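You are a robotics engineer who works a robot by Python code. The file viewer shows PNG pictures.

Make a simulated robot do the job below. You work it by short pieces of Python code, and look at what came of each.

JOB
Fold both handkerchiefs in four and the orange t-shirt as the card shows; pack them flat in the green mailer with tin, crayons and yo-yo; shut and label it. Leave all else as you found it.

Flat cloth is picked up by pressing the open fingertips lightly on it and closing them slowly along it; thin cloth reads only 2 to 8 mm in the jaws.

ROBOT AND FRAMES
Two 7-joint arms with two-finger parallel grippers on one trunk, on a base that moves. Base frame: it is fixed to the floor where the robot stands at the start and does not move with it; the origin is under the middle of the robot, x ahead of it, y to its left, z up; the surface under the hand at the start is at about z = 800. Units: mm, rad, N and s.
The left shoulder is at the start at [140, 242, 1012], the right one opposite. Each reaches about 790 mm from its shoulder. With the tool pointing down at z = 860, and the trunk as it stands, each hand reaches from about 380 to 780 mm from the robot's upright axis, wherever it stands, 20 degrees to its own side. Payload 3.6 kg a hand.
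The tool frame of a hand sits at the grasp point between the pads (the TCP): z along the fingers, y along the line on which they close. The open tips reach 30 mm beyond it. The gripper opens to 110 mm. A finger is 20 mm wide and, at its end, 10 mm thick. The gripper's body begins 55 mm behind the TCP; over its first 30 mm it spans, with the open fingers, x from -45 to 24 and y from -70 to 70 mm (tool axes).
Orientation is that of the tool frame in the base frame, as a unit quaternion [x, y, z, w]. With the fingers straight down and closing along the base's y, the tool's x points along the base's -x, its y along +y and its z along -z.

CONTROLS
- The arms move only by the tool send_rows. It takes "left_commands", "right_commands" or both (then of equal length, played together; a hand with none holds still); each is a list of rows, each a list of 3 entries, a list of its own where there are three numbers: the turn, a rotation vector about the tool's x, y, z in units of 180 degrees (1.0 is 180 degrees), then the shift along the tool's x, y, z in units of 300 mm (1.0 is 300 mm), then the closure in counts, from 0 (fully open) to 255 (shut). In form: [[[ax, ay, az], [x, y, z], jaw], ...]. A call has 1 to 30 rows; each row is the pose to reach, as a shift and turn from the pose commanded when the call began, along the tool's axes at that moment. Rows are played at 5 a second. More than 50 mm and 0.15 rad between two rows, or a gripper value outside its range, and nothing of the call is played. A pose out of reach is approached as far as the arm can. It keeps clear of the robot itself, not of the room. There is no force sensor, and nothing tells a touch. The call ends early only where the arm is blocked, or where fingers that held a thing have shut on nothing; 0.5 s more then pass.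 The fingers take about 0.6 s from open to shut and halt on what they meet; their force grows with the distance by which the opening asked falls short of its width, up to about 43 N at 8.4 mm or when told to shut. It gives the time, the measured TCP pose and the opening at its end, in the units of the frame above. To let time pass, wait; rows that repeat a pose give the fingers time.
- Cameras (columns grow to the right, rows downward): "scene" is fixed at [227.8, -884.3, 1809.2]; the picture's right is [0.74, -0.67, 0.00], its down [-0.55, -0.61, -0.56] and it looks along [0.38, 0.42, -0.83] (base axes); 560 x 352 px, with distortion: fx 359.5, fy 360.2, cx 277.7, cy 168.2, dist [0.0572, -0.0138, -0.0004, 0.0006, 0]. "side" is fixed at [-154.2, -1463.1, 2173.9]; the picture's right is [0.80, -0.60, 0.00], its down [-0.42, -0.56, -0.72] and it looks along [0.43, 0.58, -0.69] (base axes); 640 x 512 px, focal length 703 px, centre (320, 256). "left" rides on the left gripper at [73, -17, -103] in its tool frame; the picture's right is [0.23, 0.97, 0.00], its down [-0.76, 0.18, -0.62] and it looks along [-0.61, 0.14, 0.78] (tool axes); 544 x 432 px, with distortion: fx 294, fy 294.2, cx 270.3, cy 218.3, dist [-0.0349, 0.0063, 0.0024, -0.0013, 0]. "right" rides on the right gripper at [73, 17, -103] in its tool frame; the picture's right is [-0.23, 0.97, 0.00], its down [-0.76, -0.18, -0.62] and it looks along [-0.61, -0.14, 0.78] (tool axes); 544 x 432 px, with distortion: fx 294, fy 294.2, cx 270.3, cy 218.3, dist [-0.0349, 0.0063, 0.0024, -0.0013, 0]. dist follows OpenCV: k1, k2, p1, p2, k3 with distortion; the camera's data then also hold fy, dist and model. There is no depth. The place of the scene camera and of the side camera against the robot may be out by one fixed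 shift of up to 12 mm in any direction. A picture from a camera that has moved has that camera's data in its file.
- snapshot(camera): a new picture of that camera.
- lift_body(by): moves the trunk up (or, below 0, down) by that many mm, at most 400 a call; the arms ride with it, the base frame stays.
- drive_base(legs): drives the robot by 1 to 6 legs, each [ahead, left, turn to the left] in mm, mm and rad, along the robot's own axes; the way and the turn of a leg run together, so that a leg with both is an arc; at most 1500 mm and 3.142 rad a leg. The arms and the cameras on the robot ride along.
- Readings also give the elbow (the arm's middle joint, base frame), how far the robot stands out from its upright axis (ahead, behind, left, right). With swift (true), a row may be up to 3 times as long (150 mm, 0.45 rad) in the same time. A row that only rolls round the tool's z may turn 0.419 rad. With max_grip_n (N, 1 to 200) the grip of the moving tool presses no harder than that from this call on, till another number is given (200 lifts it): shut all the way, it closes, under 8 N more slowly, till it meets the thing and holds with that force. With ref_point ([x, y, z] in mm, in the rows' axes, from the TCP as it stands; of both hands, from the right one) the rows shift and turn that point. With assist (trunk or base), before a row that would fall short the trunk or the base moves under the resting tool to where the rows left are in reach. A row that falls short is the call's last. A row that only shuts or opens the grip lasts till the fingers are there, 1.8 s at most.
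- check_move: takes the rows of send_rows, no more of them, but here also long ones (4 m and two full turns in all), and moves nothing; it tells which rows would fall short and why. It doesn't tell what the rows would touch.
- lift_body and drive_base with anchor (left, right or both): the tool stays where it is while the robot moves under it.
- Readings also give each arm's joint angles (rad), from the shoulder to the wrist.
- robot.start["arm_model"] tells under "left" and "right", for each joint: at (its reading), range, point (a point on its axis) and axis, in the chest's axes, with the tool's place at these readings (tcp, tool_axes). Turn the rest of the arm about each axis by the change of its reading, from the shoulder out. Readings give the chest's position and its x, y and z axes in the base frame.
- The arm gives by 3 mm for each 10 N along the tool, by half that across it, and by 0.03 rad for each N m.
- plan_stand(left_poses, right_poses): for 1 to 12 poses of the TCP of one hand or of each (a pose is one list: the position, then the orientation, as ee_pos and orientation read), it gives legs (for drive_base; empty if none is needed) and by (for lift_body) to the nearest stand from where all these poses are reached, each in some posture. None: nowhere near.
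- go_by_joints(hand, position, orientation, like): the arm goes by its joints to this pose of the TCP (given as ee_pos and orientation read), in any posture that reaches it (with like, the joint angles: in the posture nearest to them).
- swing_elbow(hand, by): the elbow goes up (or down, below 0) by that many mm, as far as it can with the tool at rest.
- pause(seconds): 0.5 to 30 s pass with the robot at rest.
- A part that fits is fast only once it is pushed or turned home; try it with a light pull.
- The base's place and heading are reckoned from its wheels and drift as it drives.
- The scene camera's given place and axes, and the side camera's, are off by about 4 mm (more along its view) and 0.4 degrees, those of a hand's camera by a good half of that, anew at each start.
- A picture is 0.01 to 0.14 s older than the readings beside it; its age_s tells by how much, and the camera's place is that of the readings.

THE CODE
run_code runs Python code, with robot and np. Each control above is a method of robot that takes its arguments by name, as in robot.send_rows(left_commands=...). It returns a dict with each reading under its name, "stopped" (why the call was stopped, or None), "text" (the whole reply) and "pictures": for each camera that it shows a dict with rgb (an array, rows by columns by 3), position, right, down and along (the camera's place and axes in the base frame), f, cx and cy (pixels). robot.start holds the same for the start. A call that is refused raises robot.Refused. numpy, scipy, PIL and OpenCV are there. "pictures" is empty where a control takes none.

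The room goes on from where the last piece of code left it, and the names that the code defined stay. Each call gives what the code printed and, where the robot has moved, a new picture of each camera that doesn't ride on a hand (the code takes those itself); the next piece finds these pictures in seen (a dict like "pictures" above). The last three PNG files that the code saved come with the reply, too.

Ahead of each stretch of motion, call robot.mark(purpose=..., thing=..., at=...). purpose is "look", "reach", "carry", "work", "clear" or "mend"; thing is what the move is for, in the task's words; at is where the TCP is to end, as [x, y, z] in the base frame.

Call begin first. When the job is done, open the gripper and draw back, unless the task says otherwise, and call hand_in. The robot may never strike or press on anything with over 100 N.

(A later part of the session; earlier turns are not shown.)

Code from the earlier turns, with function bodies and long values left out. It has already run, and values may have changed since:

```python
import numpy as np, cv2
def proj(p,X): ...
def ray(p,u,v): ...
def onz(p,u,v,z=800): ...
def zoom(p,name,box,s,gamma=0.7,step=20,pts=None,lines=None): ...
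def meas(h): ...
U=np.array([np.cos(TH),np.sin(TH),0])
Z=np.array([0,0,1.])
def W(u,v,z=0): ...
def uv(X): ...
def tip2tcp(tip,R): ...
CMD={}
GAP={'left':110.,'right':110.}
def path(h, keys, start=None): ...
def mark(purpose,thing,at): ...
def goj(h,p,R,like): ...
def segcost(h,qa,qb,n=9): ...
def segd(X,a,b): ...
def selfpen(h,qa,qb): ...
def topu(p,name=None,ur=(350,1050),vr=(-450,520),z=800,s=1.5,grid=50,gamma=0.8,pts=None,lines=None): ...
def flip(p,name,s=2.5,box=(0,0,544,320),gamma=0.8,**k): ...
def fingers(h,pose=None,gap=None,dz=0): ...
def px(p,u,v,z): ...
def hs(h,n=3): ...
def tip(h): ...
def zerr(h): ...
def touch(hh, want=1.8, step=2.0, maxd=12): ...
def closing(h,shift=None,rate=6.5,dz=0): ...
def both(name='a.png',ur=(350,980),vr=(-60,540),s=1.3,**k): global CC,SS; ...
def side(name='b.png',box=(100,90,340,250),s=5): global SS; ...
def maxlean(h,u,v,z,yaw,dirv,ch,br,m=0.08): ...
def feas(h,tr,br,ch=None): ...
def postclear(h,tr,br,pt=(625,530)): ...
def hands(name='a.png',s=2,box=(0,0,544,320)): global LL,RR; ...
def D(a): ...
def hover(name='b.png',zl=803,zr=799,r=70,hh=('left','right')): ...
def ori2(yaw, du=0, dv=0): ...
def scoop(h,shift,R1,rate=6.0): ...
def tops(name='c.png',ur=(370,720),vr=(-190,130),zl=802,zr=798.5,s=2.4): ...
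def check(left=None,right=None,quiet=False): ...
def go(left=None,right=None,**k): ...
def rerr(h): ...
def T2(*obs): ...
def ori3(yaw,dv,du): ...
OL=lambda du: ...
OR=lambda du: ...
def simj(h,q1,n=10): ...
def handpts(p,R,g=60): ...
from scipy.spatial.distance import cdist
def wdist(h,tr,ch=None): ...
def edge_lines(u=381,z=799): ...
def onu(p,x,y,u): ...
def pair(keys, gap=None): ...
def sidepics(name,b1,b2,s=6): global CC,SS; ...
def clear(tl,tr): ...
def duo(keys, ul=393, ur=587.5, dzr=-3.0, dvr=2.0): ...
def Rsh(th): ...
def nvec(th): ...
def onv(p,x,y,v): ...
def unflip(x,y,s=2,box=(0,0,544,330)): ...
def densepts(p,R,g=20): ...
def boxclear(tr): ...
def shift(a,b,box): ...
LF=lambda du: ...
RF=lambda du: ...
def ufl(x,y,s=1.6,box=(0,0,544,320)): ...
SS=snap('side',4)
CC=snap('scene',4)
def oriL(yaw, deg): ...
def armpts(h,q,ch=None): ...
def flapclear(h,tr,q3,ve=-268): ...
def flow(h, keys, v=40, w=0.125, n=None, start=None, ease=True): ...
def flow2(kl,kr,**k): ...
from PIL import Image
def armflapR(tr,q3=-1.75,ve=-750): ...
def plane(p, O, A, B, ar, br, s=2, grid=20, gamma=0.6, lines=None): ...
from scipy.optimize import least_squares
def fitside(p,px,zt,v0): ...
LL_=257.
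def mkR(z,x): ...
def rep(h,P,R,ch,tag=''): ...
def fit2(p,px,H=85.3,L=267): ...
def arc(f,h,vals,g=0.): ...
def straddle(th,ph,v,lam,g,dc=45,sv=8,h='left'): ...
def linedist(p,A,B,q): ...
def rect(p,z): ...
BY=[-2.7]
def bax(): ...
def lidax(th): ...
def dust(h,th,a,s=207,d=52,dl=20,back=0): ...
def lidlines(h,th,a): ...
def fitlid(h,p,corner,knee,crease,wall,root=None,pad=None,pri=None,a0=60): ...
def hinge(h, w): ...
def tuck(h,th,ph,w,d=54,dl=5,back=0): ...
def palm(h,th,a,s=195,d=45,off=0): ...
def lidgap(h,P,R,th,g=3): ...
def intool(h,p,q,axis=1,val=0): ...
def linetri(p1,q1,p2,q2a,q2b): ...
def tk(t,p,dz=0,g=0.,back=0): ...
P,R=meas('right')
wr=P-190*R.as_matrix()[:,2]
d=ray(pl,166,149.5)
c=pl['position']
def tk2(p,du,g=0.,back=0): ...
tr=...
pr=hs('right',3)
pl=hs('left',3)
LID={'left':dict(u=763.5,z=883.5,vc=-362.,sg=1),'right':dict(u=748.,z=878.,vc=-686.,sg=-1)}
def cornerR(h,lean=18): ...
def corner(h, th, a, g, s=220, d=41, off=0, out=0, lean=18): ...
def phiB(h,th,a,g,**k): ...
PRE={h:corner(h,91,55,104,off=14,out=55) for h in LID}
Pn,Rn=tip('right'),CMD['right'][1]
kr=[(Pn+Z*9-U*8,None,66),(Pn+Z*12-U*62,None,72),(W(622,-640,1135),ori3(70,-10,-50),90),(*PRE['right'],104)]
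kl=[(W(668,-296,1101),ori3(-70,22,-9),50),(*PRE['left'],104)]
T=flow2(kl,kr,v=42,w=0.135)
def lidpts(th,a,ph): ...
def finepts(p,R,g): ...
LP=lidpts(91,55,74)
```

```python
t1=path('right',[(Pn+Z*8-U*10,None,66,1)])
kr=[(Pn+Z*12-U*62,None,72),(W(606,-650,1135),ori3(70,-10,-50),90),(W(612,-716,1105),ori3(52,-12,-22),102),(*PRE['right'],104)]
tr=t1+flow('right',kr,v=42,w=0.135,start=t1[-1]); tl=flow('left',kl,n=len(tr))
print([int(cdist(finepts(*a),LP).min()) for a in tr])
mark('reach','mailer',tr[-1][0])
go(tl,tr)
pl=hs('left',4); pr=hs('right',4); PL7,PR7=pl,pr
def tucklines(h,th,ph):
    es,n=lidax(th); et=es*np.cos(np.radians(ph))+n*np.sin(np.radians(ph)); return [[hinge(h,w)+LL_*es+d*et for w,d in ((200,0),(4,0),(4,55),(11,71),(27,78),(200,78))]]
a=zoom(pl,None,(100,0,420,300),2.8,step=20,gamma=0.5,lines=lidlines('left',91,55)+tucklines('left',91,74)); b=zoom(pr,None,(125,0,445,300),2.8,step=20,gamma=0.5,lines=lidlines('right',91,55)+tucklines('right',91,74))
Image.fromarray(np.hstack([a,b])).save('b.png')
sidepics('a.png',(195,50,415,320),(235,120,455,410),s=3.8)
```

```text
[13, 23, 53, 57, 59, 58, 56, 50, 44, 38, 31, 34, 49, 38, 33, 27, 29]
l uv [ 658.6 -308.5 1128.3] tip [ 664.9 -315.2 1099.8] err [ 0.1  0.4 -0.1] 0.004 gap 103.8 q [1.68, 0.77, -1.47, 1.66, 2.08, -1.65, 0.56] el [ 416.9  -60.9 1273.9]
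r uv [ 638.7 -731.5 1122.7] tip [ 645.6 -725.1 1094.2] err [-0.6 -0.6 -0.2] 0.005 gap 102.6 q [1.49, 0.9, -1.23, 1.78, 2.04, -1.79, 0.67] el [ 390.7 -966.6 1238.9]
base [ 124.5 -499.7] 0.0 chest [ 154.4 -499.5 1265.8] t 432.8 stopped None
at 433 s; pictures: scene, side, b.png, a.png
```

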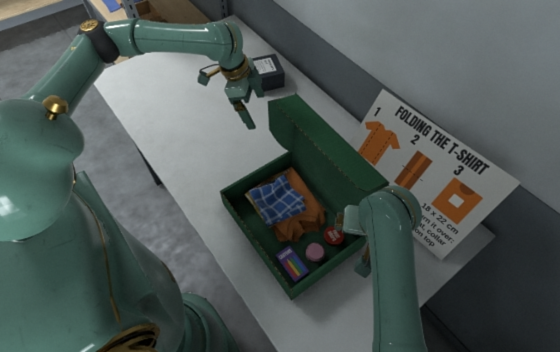

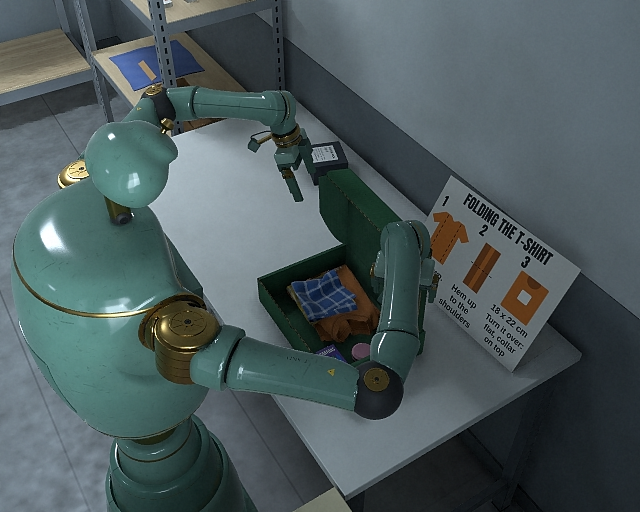

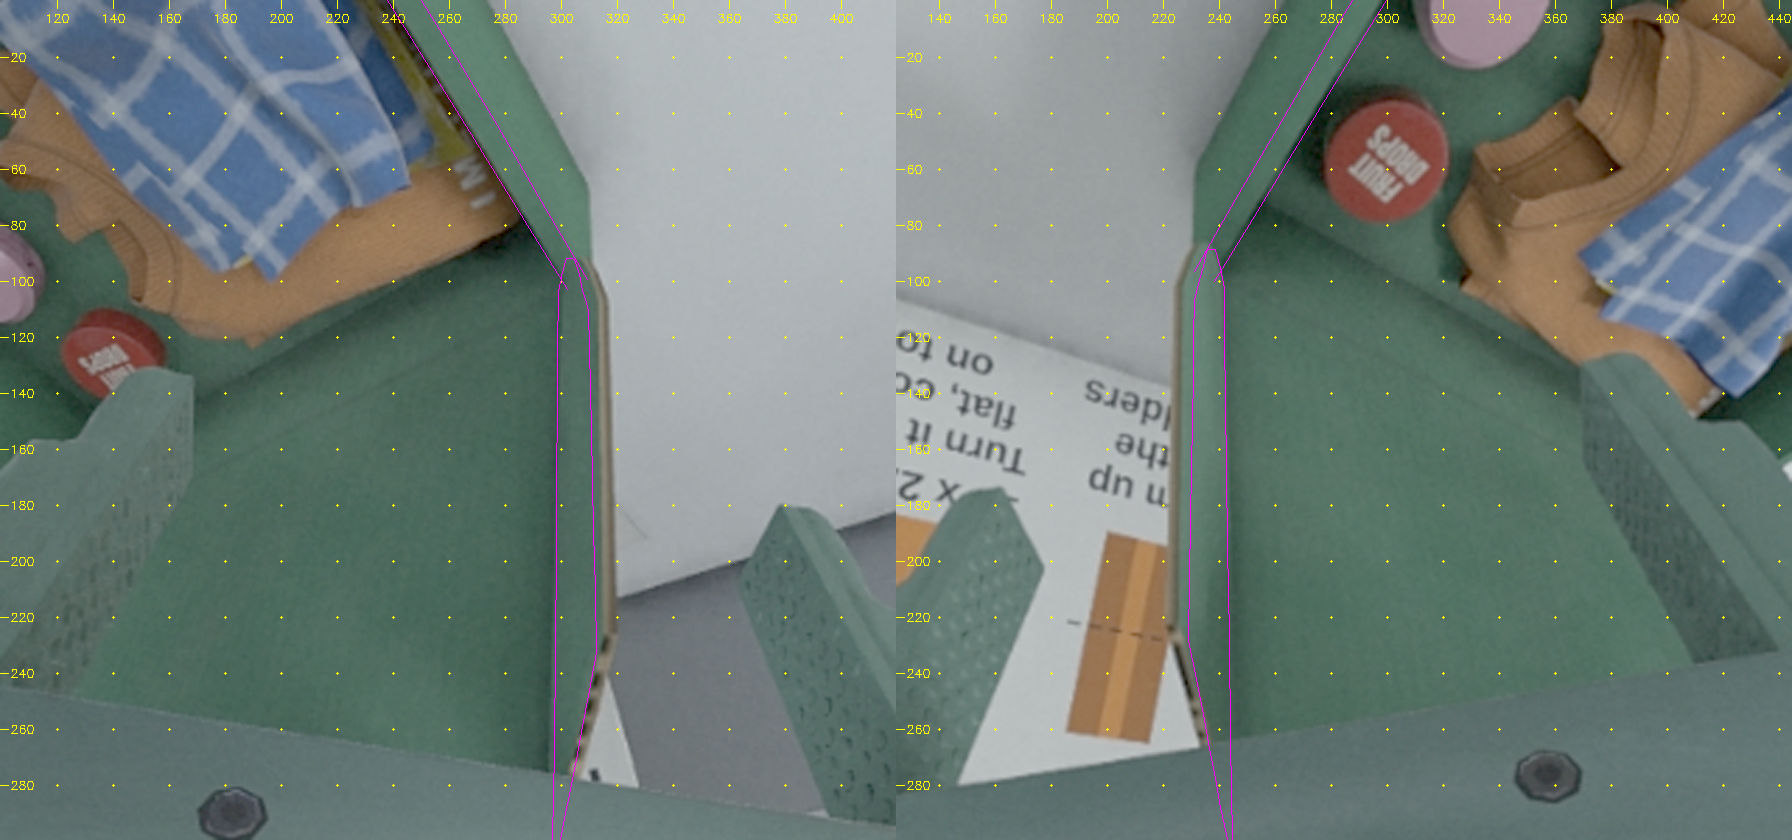

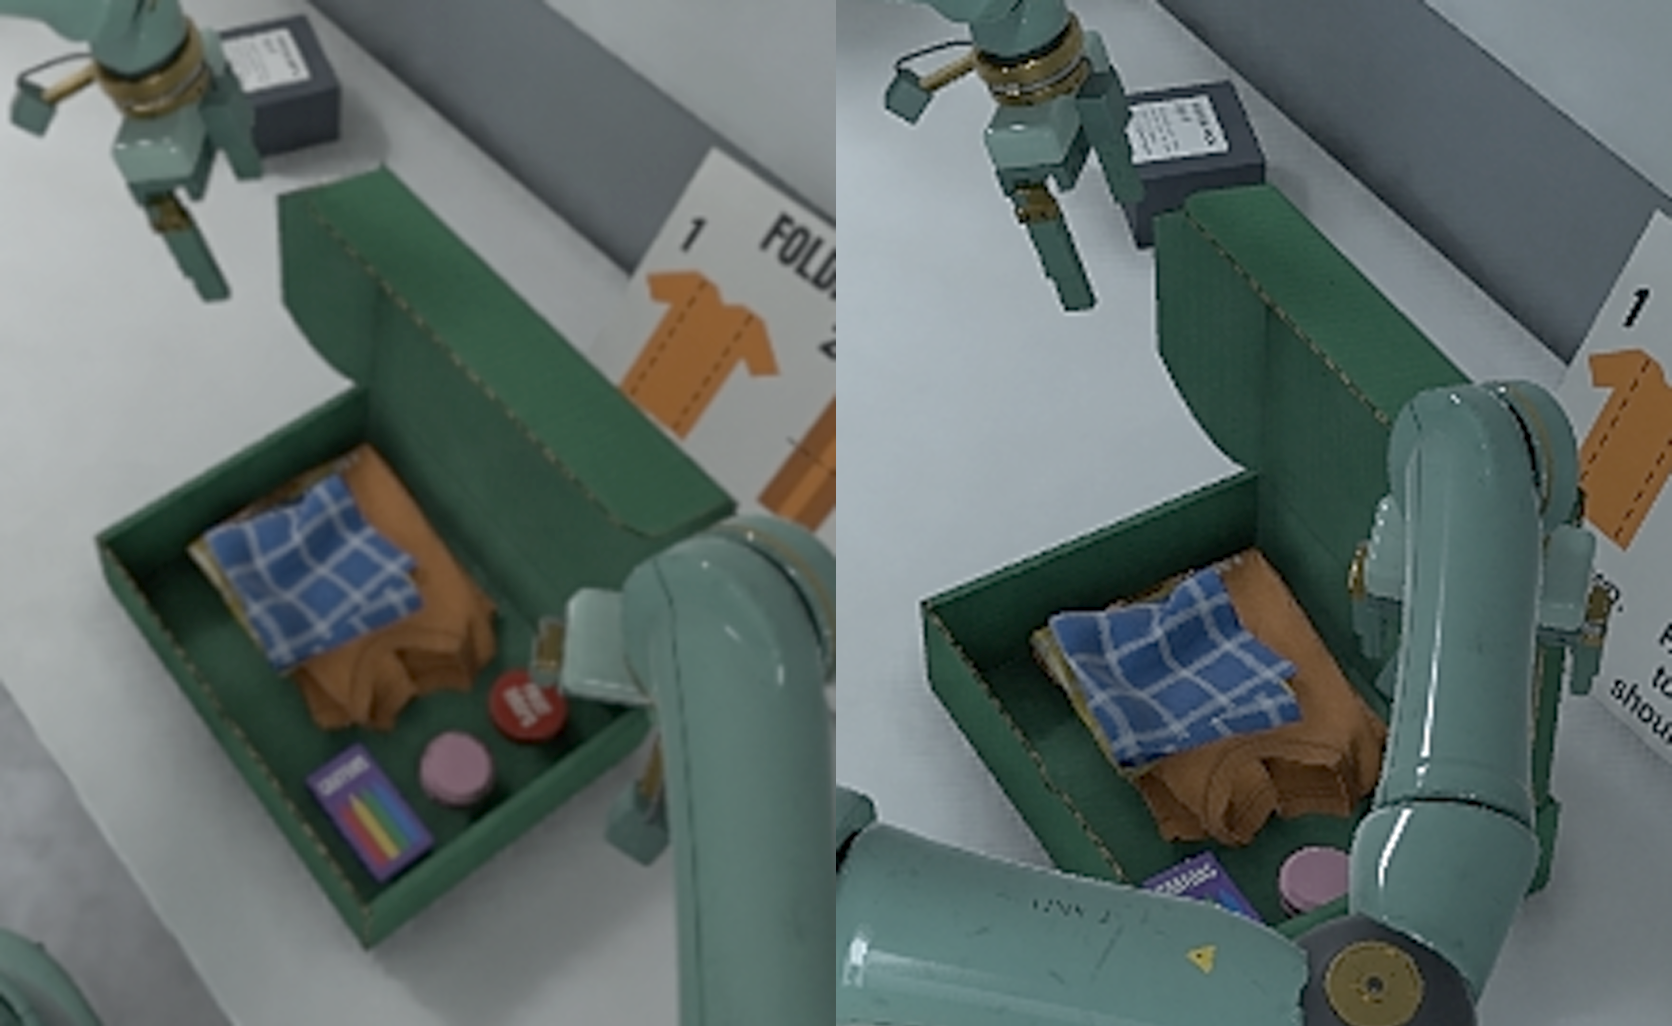

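```python
def fitlid2(h,p,corner_,knee,crease,inner,bot,botline):
    M0=dict(LID[h]); sg=M0['sg']; Ub,Vb=bax()
    def res(x):
        u,vc,z,th,a=x; es,n=lidax(th); ed=sg*Vb*np.cos(np.radians(a))+n*np.sin(np.radians(a)); H=W(u,vc,z)
        C=H+227*es+76.5*ed; K=H+114*es+76.5*ed; B=H+sg*Vb*14.5+Ub*3-Z*83.5
        r=list(proj(p,C)-corner_)+list(proj(p,K)-knee)+[0.4*linedist(p,H+n*1.5-sg*Vb*1.5,H+252*es+n*1.5-sg*Vb*1.5,q) for q in crease]+[linedist(p,H+sg*Vb*4.5,H+sg*Vb*4.5-Ub*100,q) for q in inner]
        r+=list(0.7*(proj(p,B)-bot))+[linedist(p,B,B-Ub*100,q) for q in botline]+[(z-M0['z'])/3,(th-91)/1.0]
        return np.array(r)
    r=least_squares(res,[M0['u'],M0['vc'],M0['z'],90,55]); print(h,r.x.round(1),r.fun.round(1)); return r.x
a=zoom(pl,None,(220,0,350,290),4,step=10,gamma=0.5); b=zoom(pr,None,(195,0,325,290),4,step=10,gamma=0.5)
Image.fromarray(np.hstack([a,b])).save('b.png')
xl=fitlid2('left',pl,(317.3,225),(315,107),[(298,160),(297,240)],[(237,0),(283,72)],(309.5,65.5),[(273.5,0)])
xr=fitlid2('right',pr,(223.5,224),(226,102),[(242.5,160),(244,240)],[(299.5,0),(262,60)],(231.5,61),[(266,0)])
```

```text
left [ 764.2 -362.5  881.1   89.8   51.2] [ 0.3  0.2 -0.5  0.4  1.   1.3  0.8  0.1  0.2 -0.1  0.7 -0.8 -1.2]
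right [ 744.9 -686.2  877.6   90.6   51.1] [-0.3 -0.2  0.5  1.  -1.4 -1.5 -0.3  0.2 -0.3 -0.5 -2.  -0.1 -0.4]
at 433 s; pictures: b.png
```

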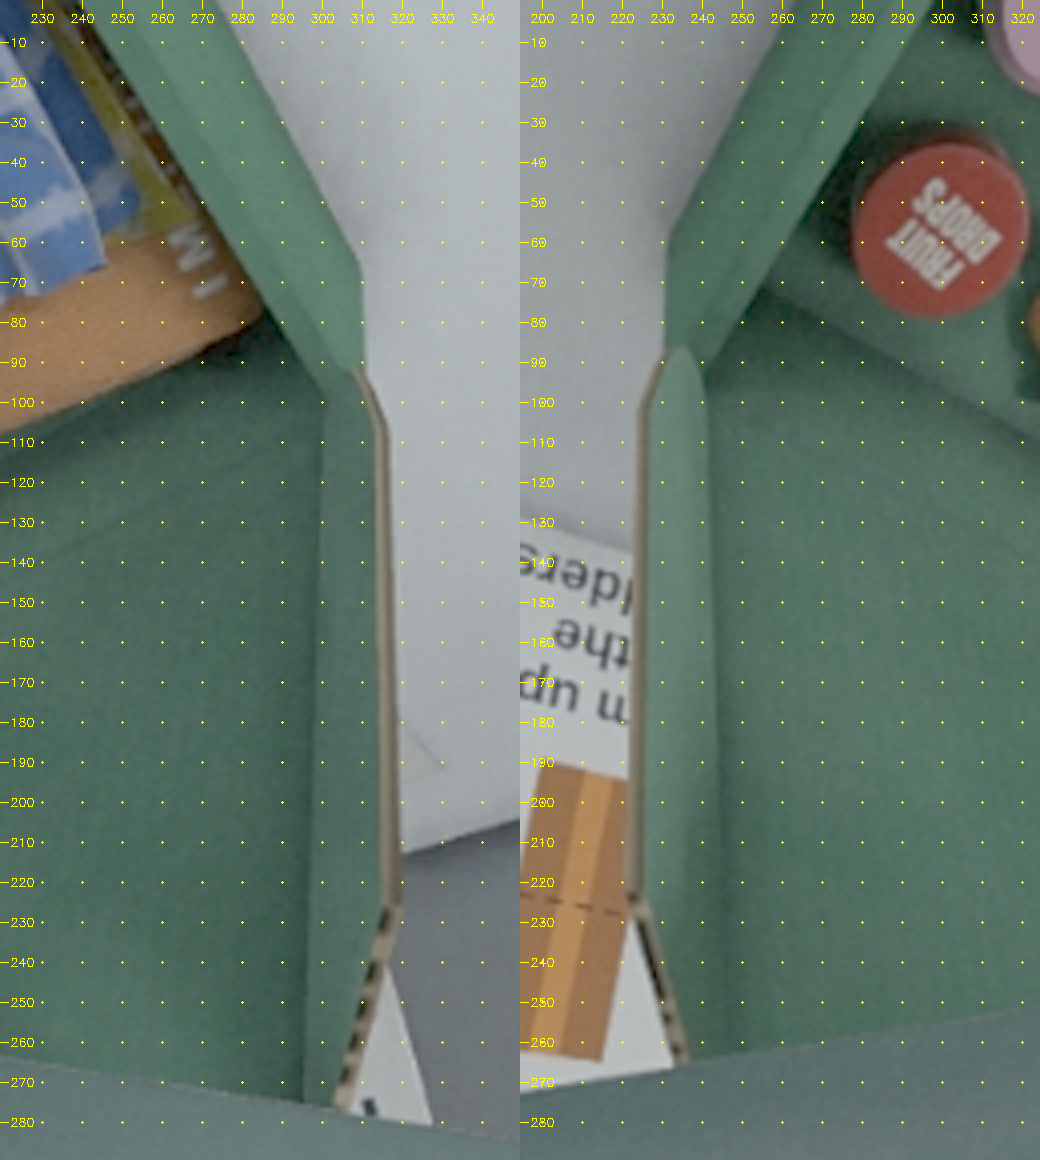

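```python
LID={'left':dict(u=764.2,z=882.,vc=-362.5,sg=1),'right':dict(u=745.3,z=877.6,vc=-686.2,sg=-1)}
def crow(h,th,a,g,**k):
    P,R=corner(h,th,a,g,**k); return (tip2tcp(P,R),R,float(g))
T={h:[crow(h,90.3,51,104,off=12,out=38),crow(h,90.3,51,104,off=8,out=12),crow(h,90.3,51,104,off=1,out=0)]+[crow(h,t,a,104) for t,a in ((90.2,62),(90,75),(89,87),(88,94))] for h in LID}
LP=lidpts(90.3,51,76)
for h in T: print([int(cdist(finepts(*a),LP).min()) for a in T[h][:3]])
mark('work','mailer',T['left'][-1][0])
go(**T)
def look(th,a,ph,name='b.png'):
    global pl,pr
    pl=hs('left',3); pr=hs('right',3)
    A=zoom(pl,None,(100,0,420,300),2.8,step=20,gamma=0.5,lines=lidlines('left',th,a)+tucklines('left',th,ph)); B=zoom(pr,None,(125,0,445,300),2.8,step=20,gamma=0.5,lines=lidlines('right',th,a)+tucklines('right',th,ph))
    Image.fromarray(np.hstack([A,B])).save(name)
look(88,94,76)
sidepics('a.png',(195,50,415,320),(235,120,455,410),s=3.8)
```

```text
[17, 10, 3]
[17, 10, 3]
l uv [ 666.4 -383.8 1124.4] tip [ 672.7 -390.5 1095.8] err [ 0.8  0.8 -0.4] 0.004 gap 104.5 q [1.7, 0.57, -1.5, 1.59, 2.03, -1.63, 0.69] el [ 450.6 -113.2 1278.1]
r uv [ 649.8 -658.4 1119.9] tip [ 656.5 -652.2 1091.3] err [ 1.1 -1.8 -0.5] 0.007 gap 102.9 q [1.53, 0.7, -1.28, 1.73, 1.98, -1.79, 0.82] el [ 430.8 -920.  1241.1]
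base [ 124.6 -499.7] 0.1 chest [ 154.9 -499.5 1265.8] t 434.7 stopped None
at 435 s; pictures: scene, side, b.png, a.png
```

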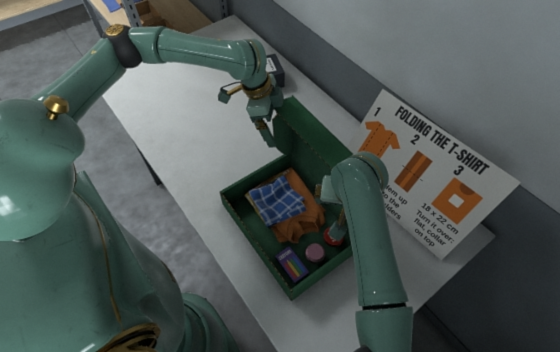

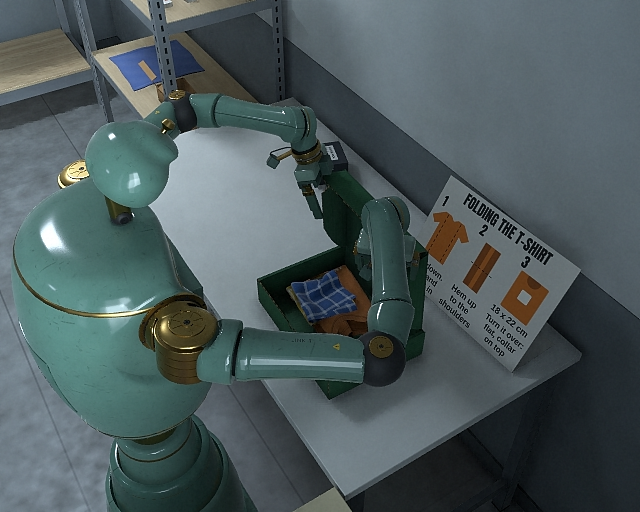

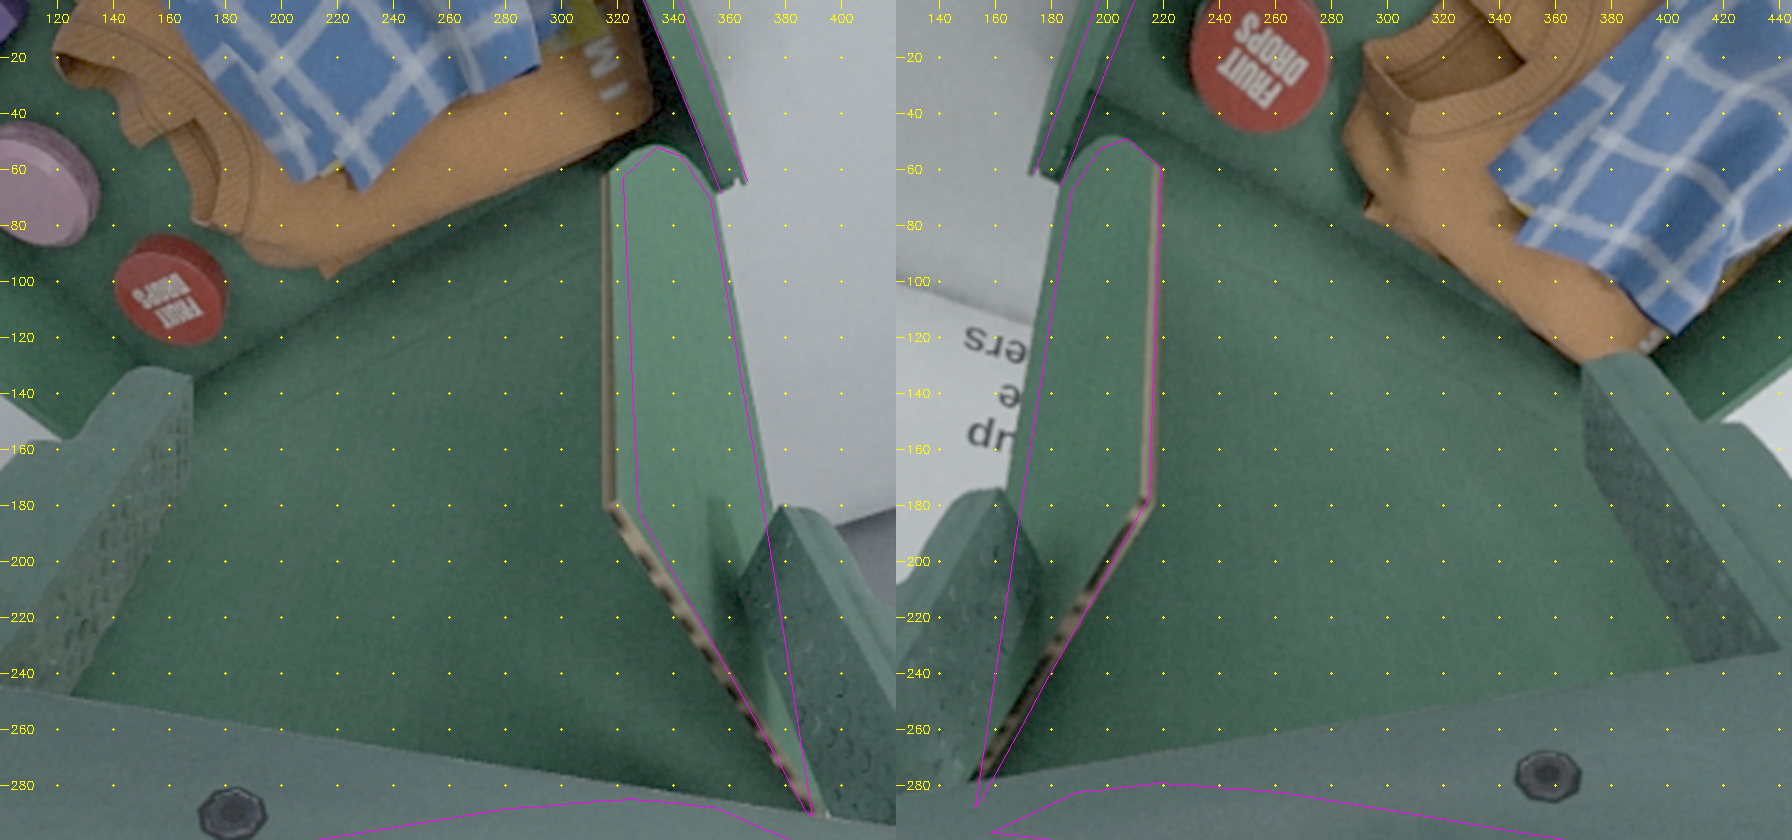

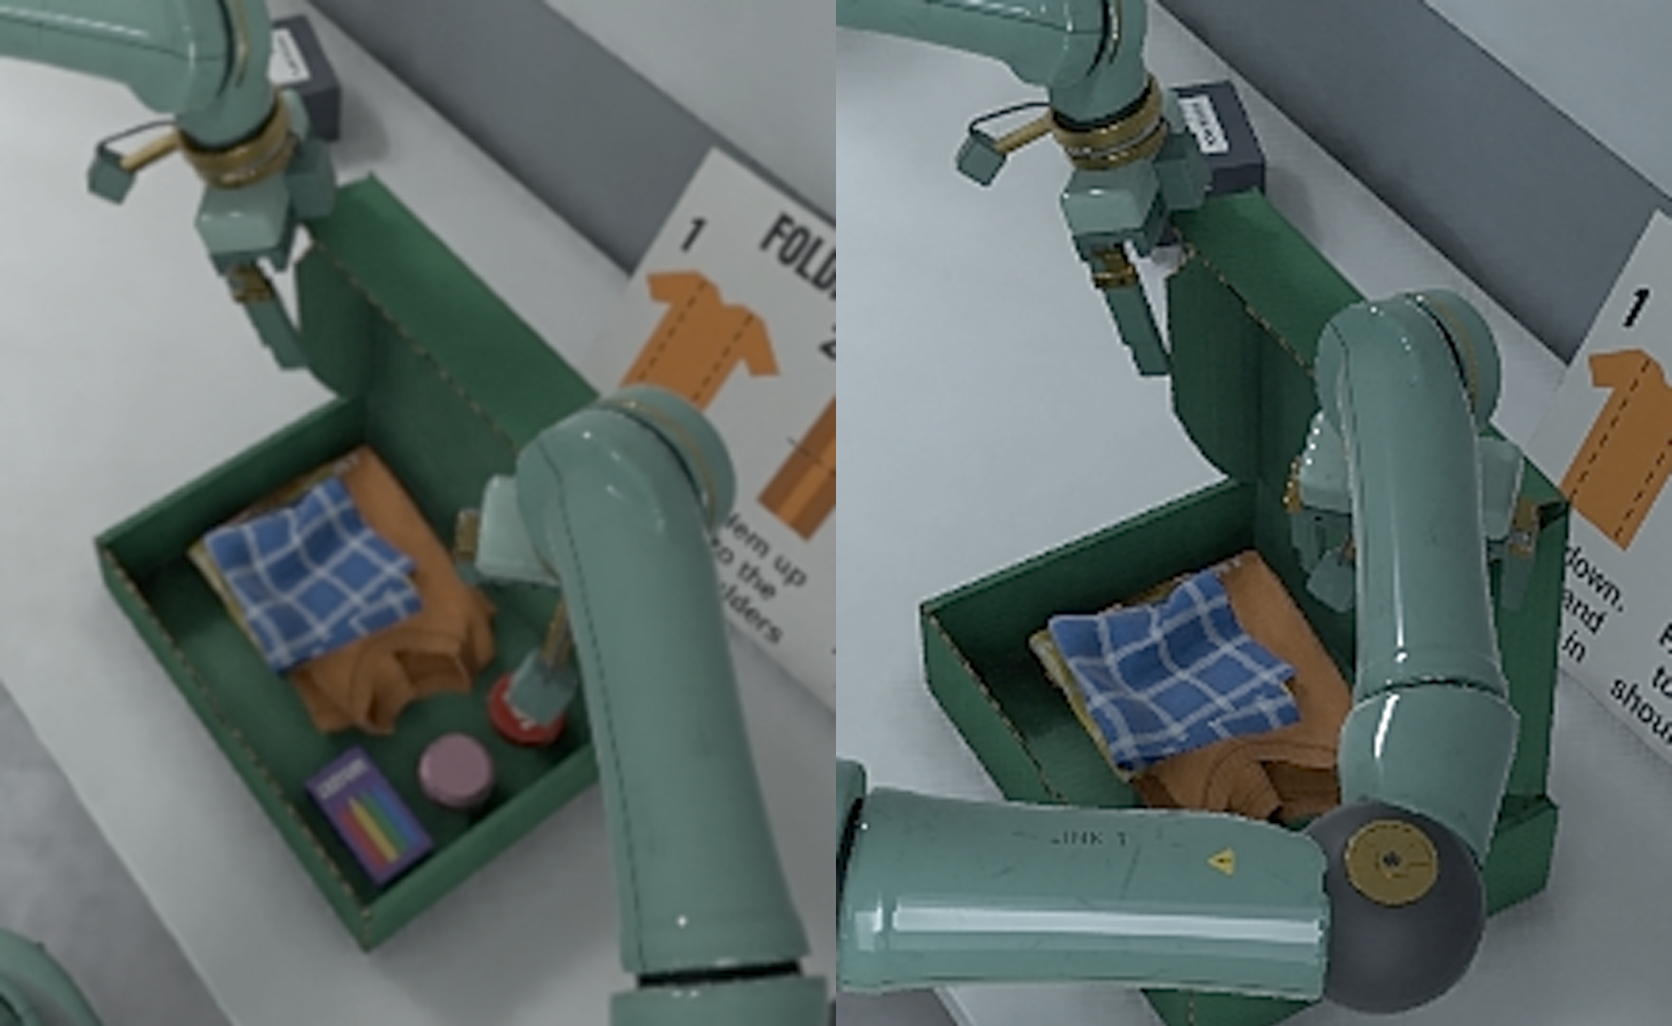

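```python
AA={'left':lambda t:np.interp(t,[20,45,88],[90.5,92,94]),'right':lambda t:np.interp(t,[20,45,88],[92.5,94,94])}
TS=[85,78,69,60,51,43,36,32,30]
T={h:[crow(h,t,AA[h](t),104) for t in TS] for h in LID}
mark('work','mailer',T['left'][-1][0])
go(**T)
look(30,93,76)
sidepics('a.png',(195,90,415,320),(235,170,455,410),s=4)
```

```text
l uv [ 503.6 -376.1  980.8] tip [ 510.1 -382.8  952.3] err [0.2 0.1 0. ] 0.009 gap 104.5 q [1.4, 0.8, -1.66, 2.24, 1.46, -1.44, 1.1] el [ 402.2  -53.4 1201. ]
r uv [ 486.5 -651.9  976.4] tip [ 493.3 -645.7  947.9] err [ 0.1 -0.9  0. ] 0.005 gap 102.6 q [1.17, 0.91, -1.45, 2.32, 1.45, -1.59, 1.14] el [ 365.8 -969.8 1167.9]
base [ 124.6 -499.7] 0.0 chest [ 154.6 -499.6 1265.8] t 437.0 stopped None
at 437 s; pictures: scene, side, b.png, a.png
```

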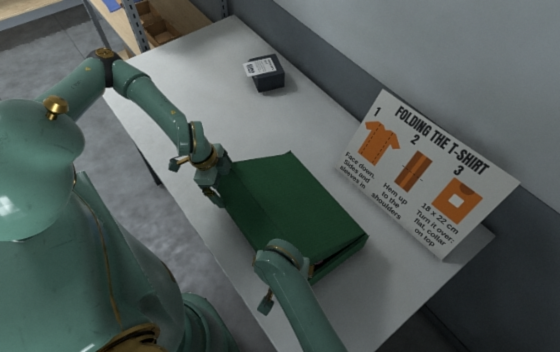

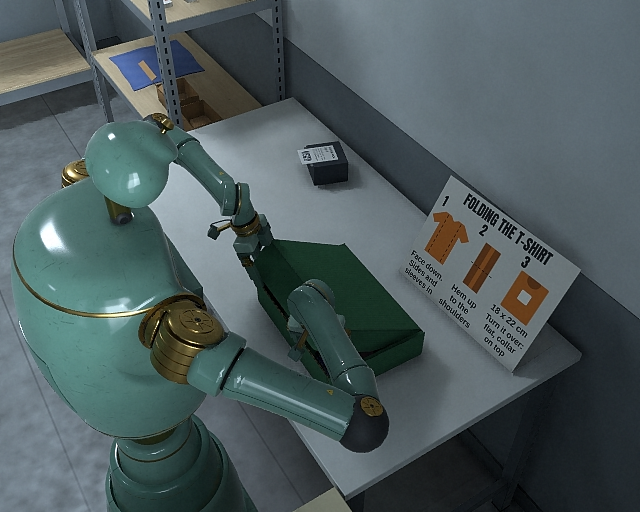

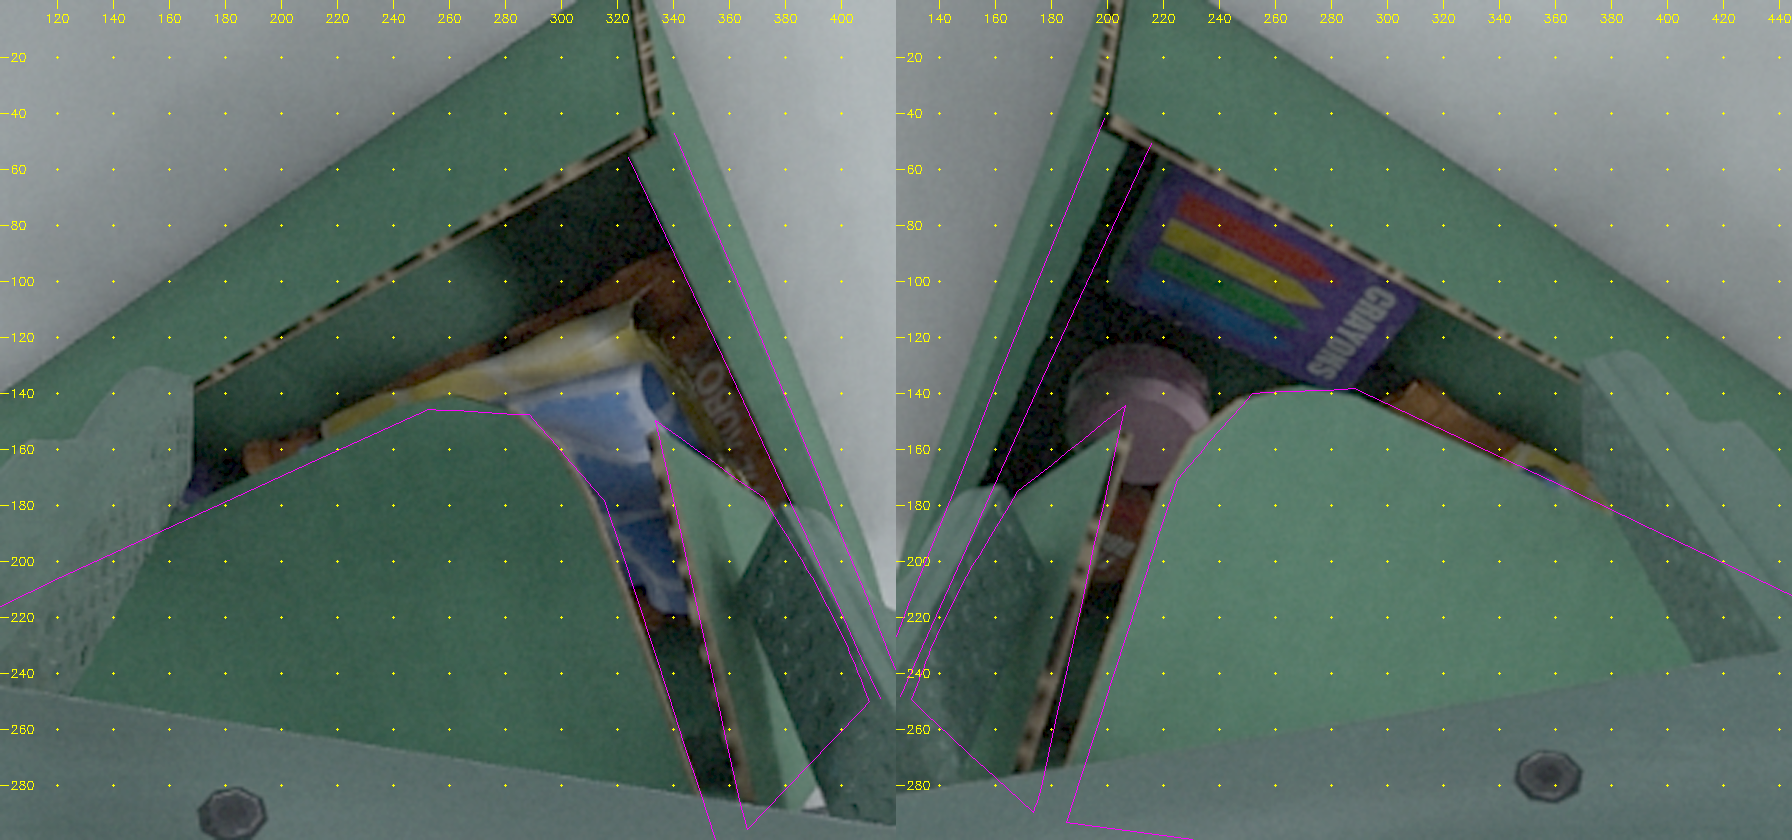

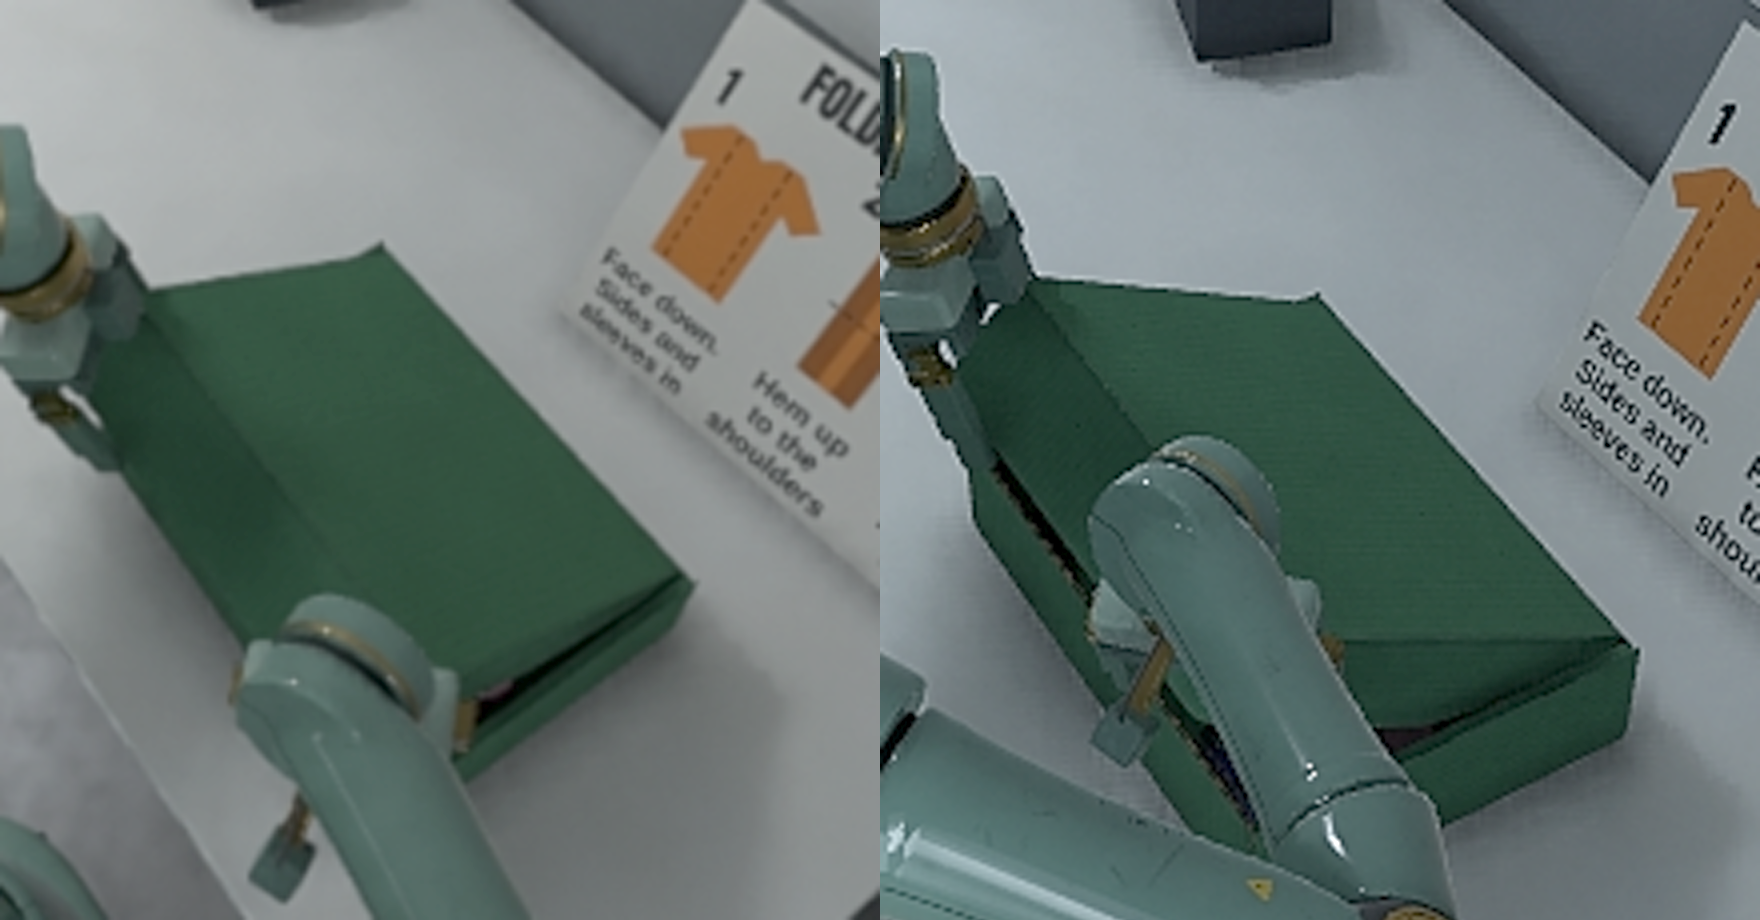

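```python
KS=[(29,90),(27.5,75),(26,62),(24.5,51),(23,44),(21.5,41.5)]
print([phiB('left',t,AA['left'](t),g) for t,g in KS],[phiB('right',t,AA['right'](t),g) for t,g in KS[-1:]])
T={h:[crow(h,t,AA[h](t),g) for t,g in KS] for h in LID}
mark('work','mailer',T['left'][-1][0])
go(**T)
look(21.5,92,102)
sidepics('a.png',(195,90,415,320),(235,170,455,410),s=4)
```

```text
[(np.float64(76.6), 74, 63, 71), (np.float64(82.6), 66, 52, 65), (np.float64(89.1), 60, 43, 60), (np.float64(95.8), 56, 35, 54), (np.float64(100.5), 54, 30, 48), (np.float64(102.2), 53, 28, 42)] [(np.float64(102.2), 53, 30, 42)]
l uv [ 517.4 -354.2  948.3] tip [ 524.  -361.1  919.8] err [-0.2  0.1 -0.5] 0.007 gap 40.9 q [1.32, 0.85, -1.67, 2.15, 1.39, -1.34, 0.95] el [ 386.2  -41.4 1186.1]
r uv [ 498.9 -674.6  944.4] tip [ 505.9 -668.3  915.9] err [-0.  -0.6  0. ] 0.007 gap 40.6 q [1.09, 0.96, -1.44, 2.24, 1.35, -1.46, 0.98] el [ 347.  -980.4 1158.9]
base [ 124.6 -499.7] 0.0 chest [ 154.2 -499.7 1265.8] t 439.5 stopped None
at 440 s; pictures: scene, side, b.png, a.png
```

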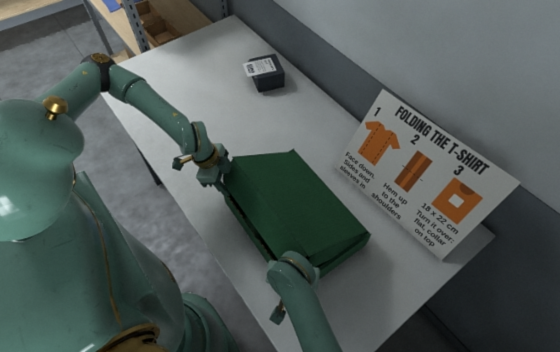

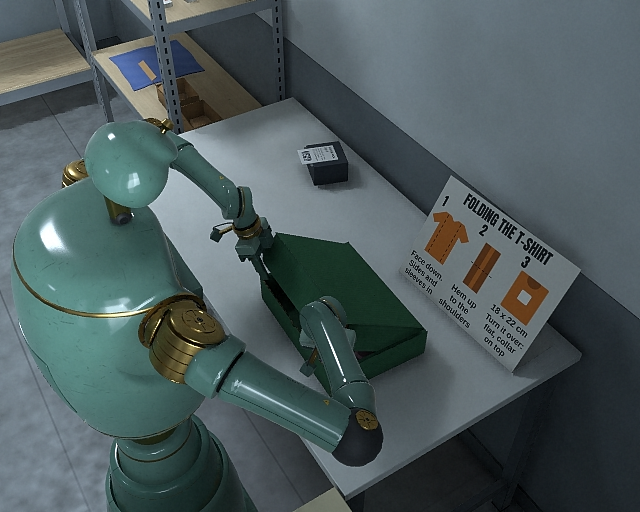

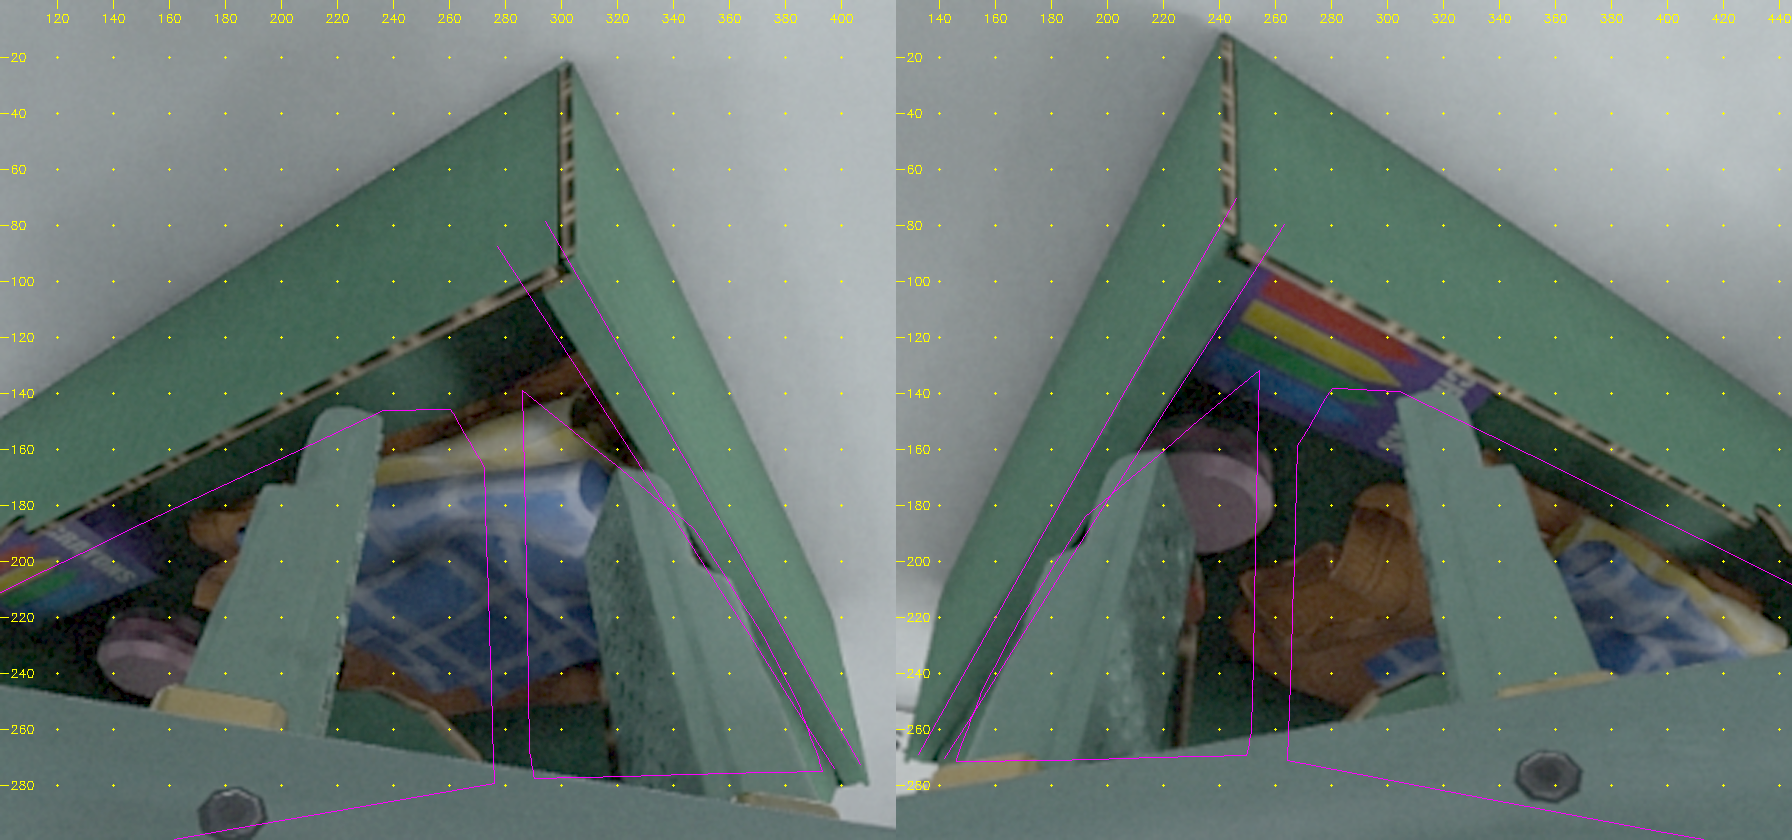

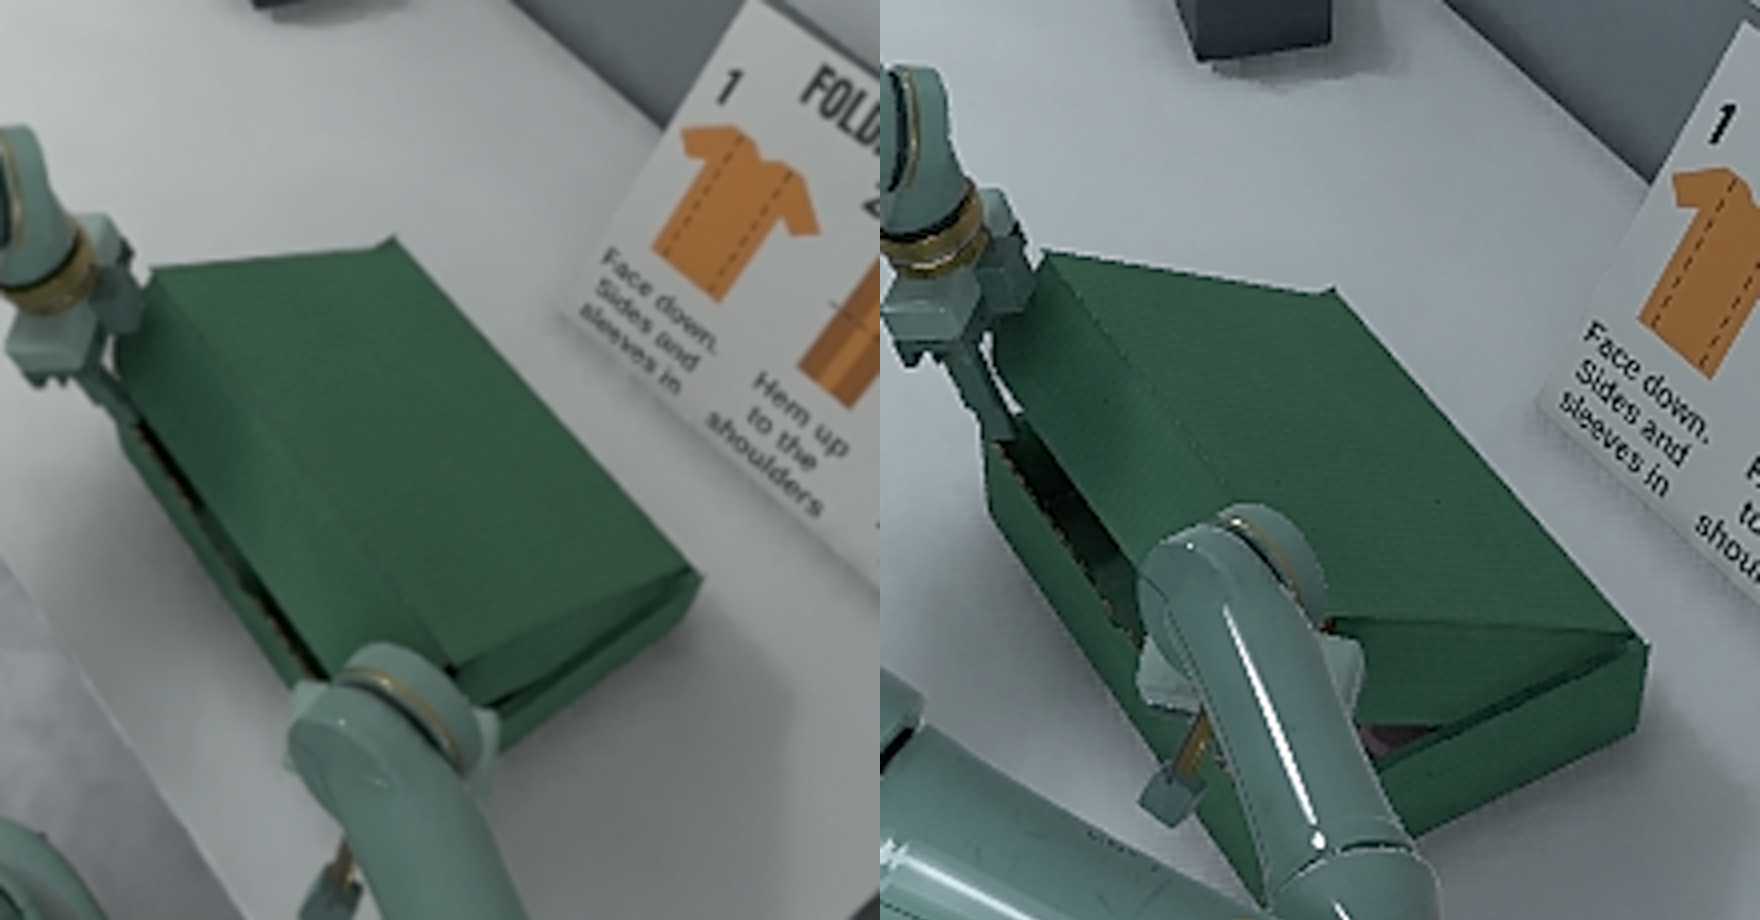

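```python
PL8,PR8=pl,pr; S3,C3=SS,CC
print(fit2(pl,[(304,21),(396,219),(304.5,92),(409,279)]))
print(fit2(pr,[(241,11),(140,212),(241,83),(128,272)]))
r1=fit2(pl,[(304,21),(396,219),(304.5,92),(409,279)])[0]; r2=fit2(pr,[(241,11),(140,212),(241,83),(128,272)])[0]
print(np.degrees(r1[2]),np.degrees(r2[2]))
# lid corners from the fixed cameras
f=lambda x,y:(195+x/4-0.375,90+y/4-0.375); g=lambda x,y:(235+(x-880)/4-0.375,170+y/4-0.375)
for n_,a,b in (('crease L',(152,268),(1045,251)),('crease R',(455,668),(1335,620)),('back L',(396,236),(1334,288)),('back R',(704,578),(1649,644))):
    print(n_,np.round(T2((CC,*f(*a)),(SS,*g(*b)))[0],0),T2((CC,*f(*a)),(SS,*g(*b)))[1])
```

```text
(array([ 510.7, -336.5,   -0. ,  799.5]), array([ 0.3, -0.7,  0.2, -1.1, -0.1,  0.8, -0.4,  0.3]))
(array([ 489.3, -690.1,   -0.1,  792.4]), array([-0.8,  1.2,  0.6, -0.4,  0.6, -1.1, -0.5,  0.9]))
-2.807493196141034 -3.036676314193363
crease L [ 549. -341. 1034.] [1.8, 1.8]
crease R [ 538. -672. 1028.] [3.7, 3.7]
back L [ 767. -336.  892.] [1.8, 1.8]
back R [ 754. -691.  890.] [2.6, 2.6]
at 440 s; pictures: none, as the robot has not moved
```

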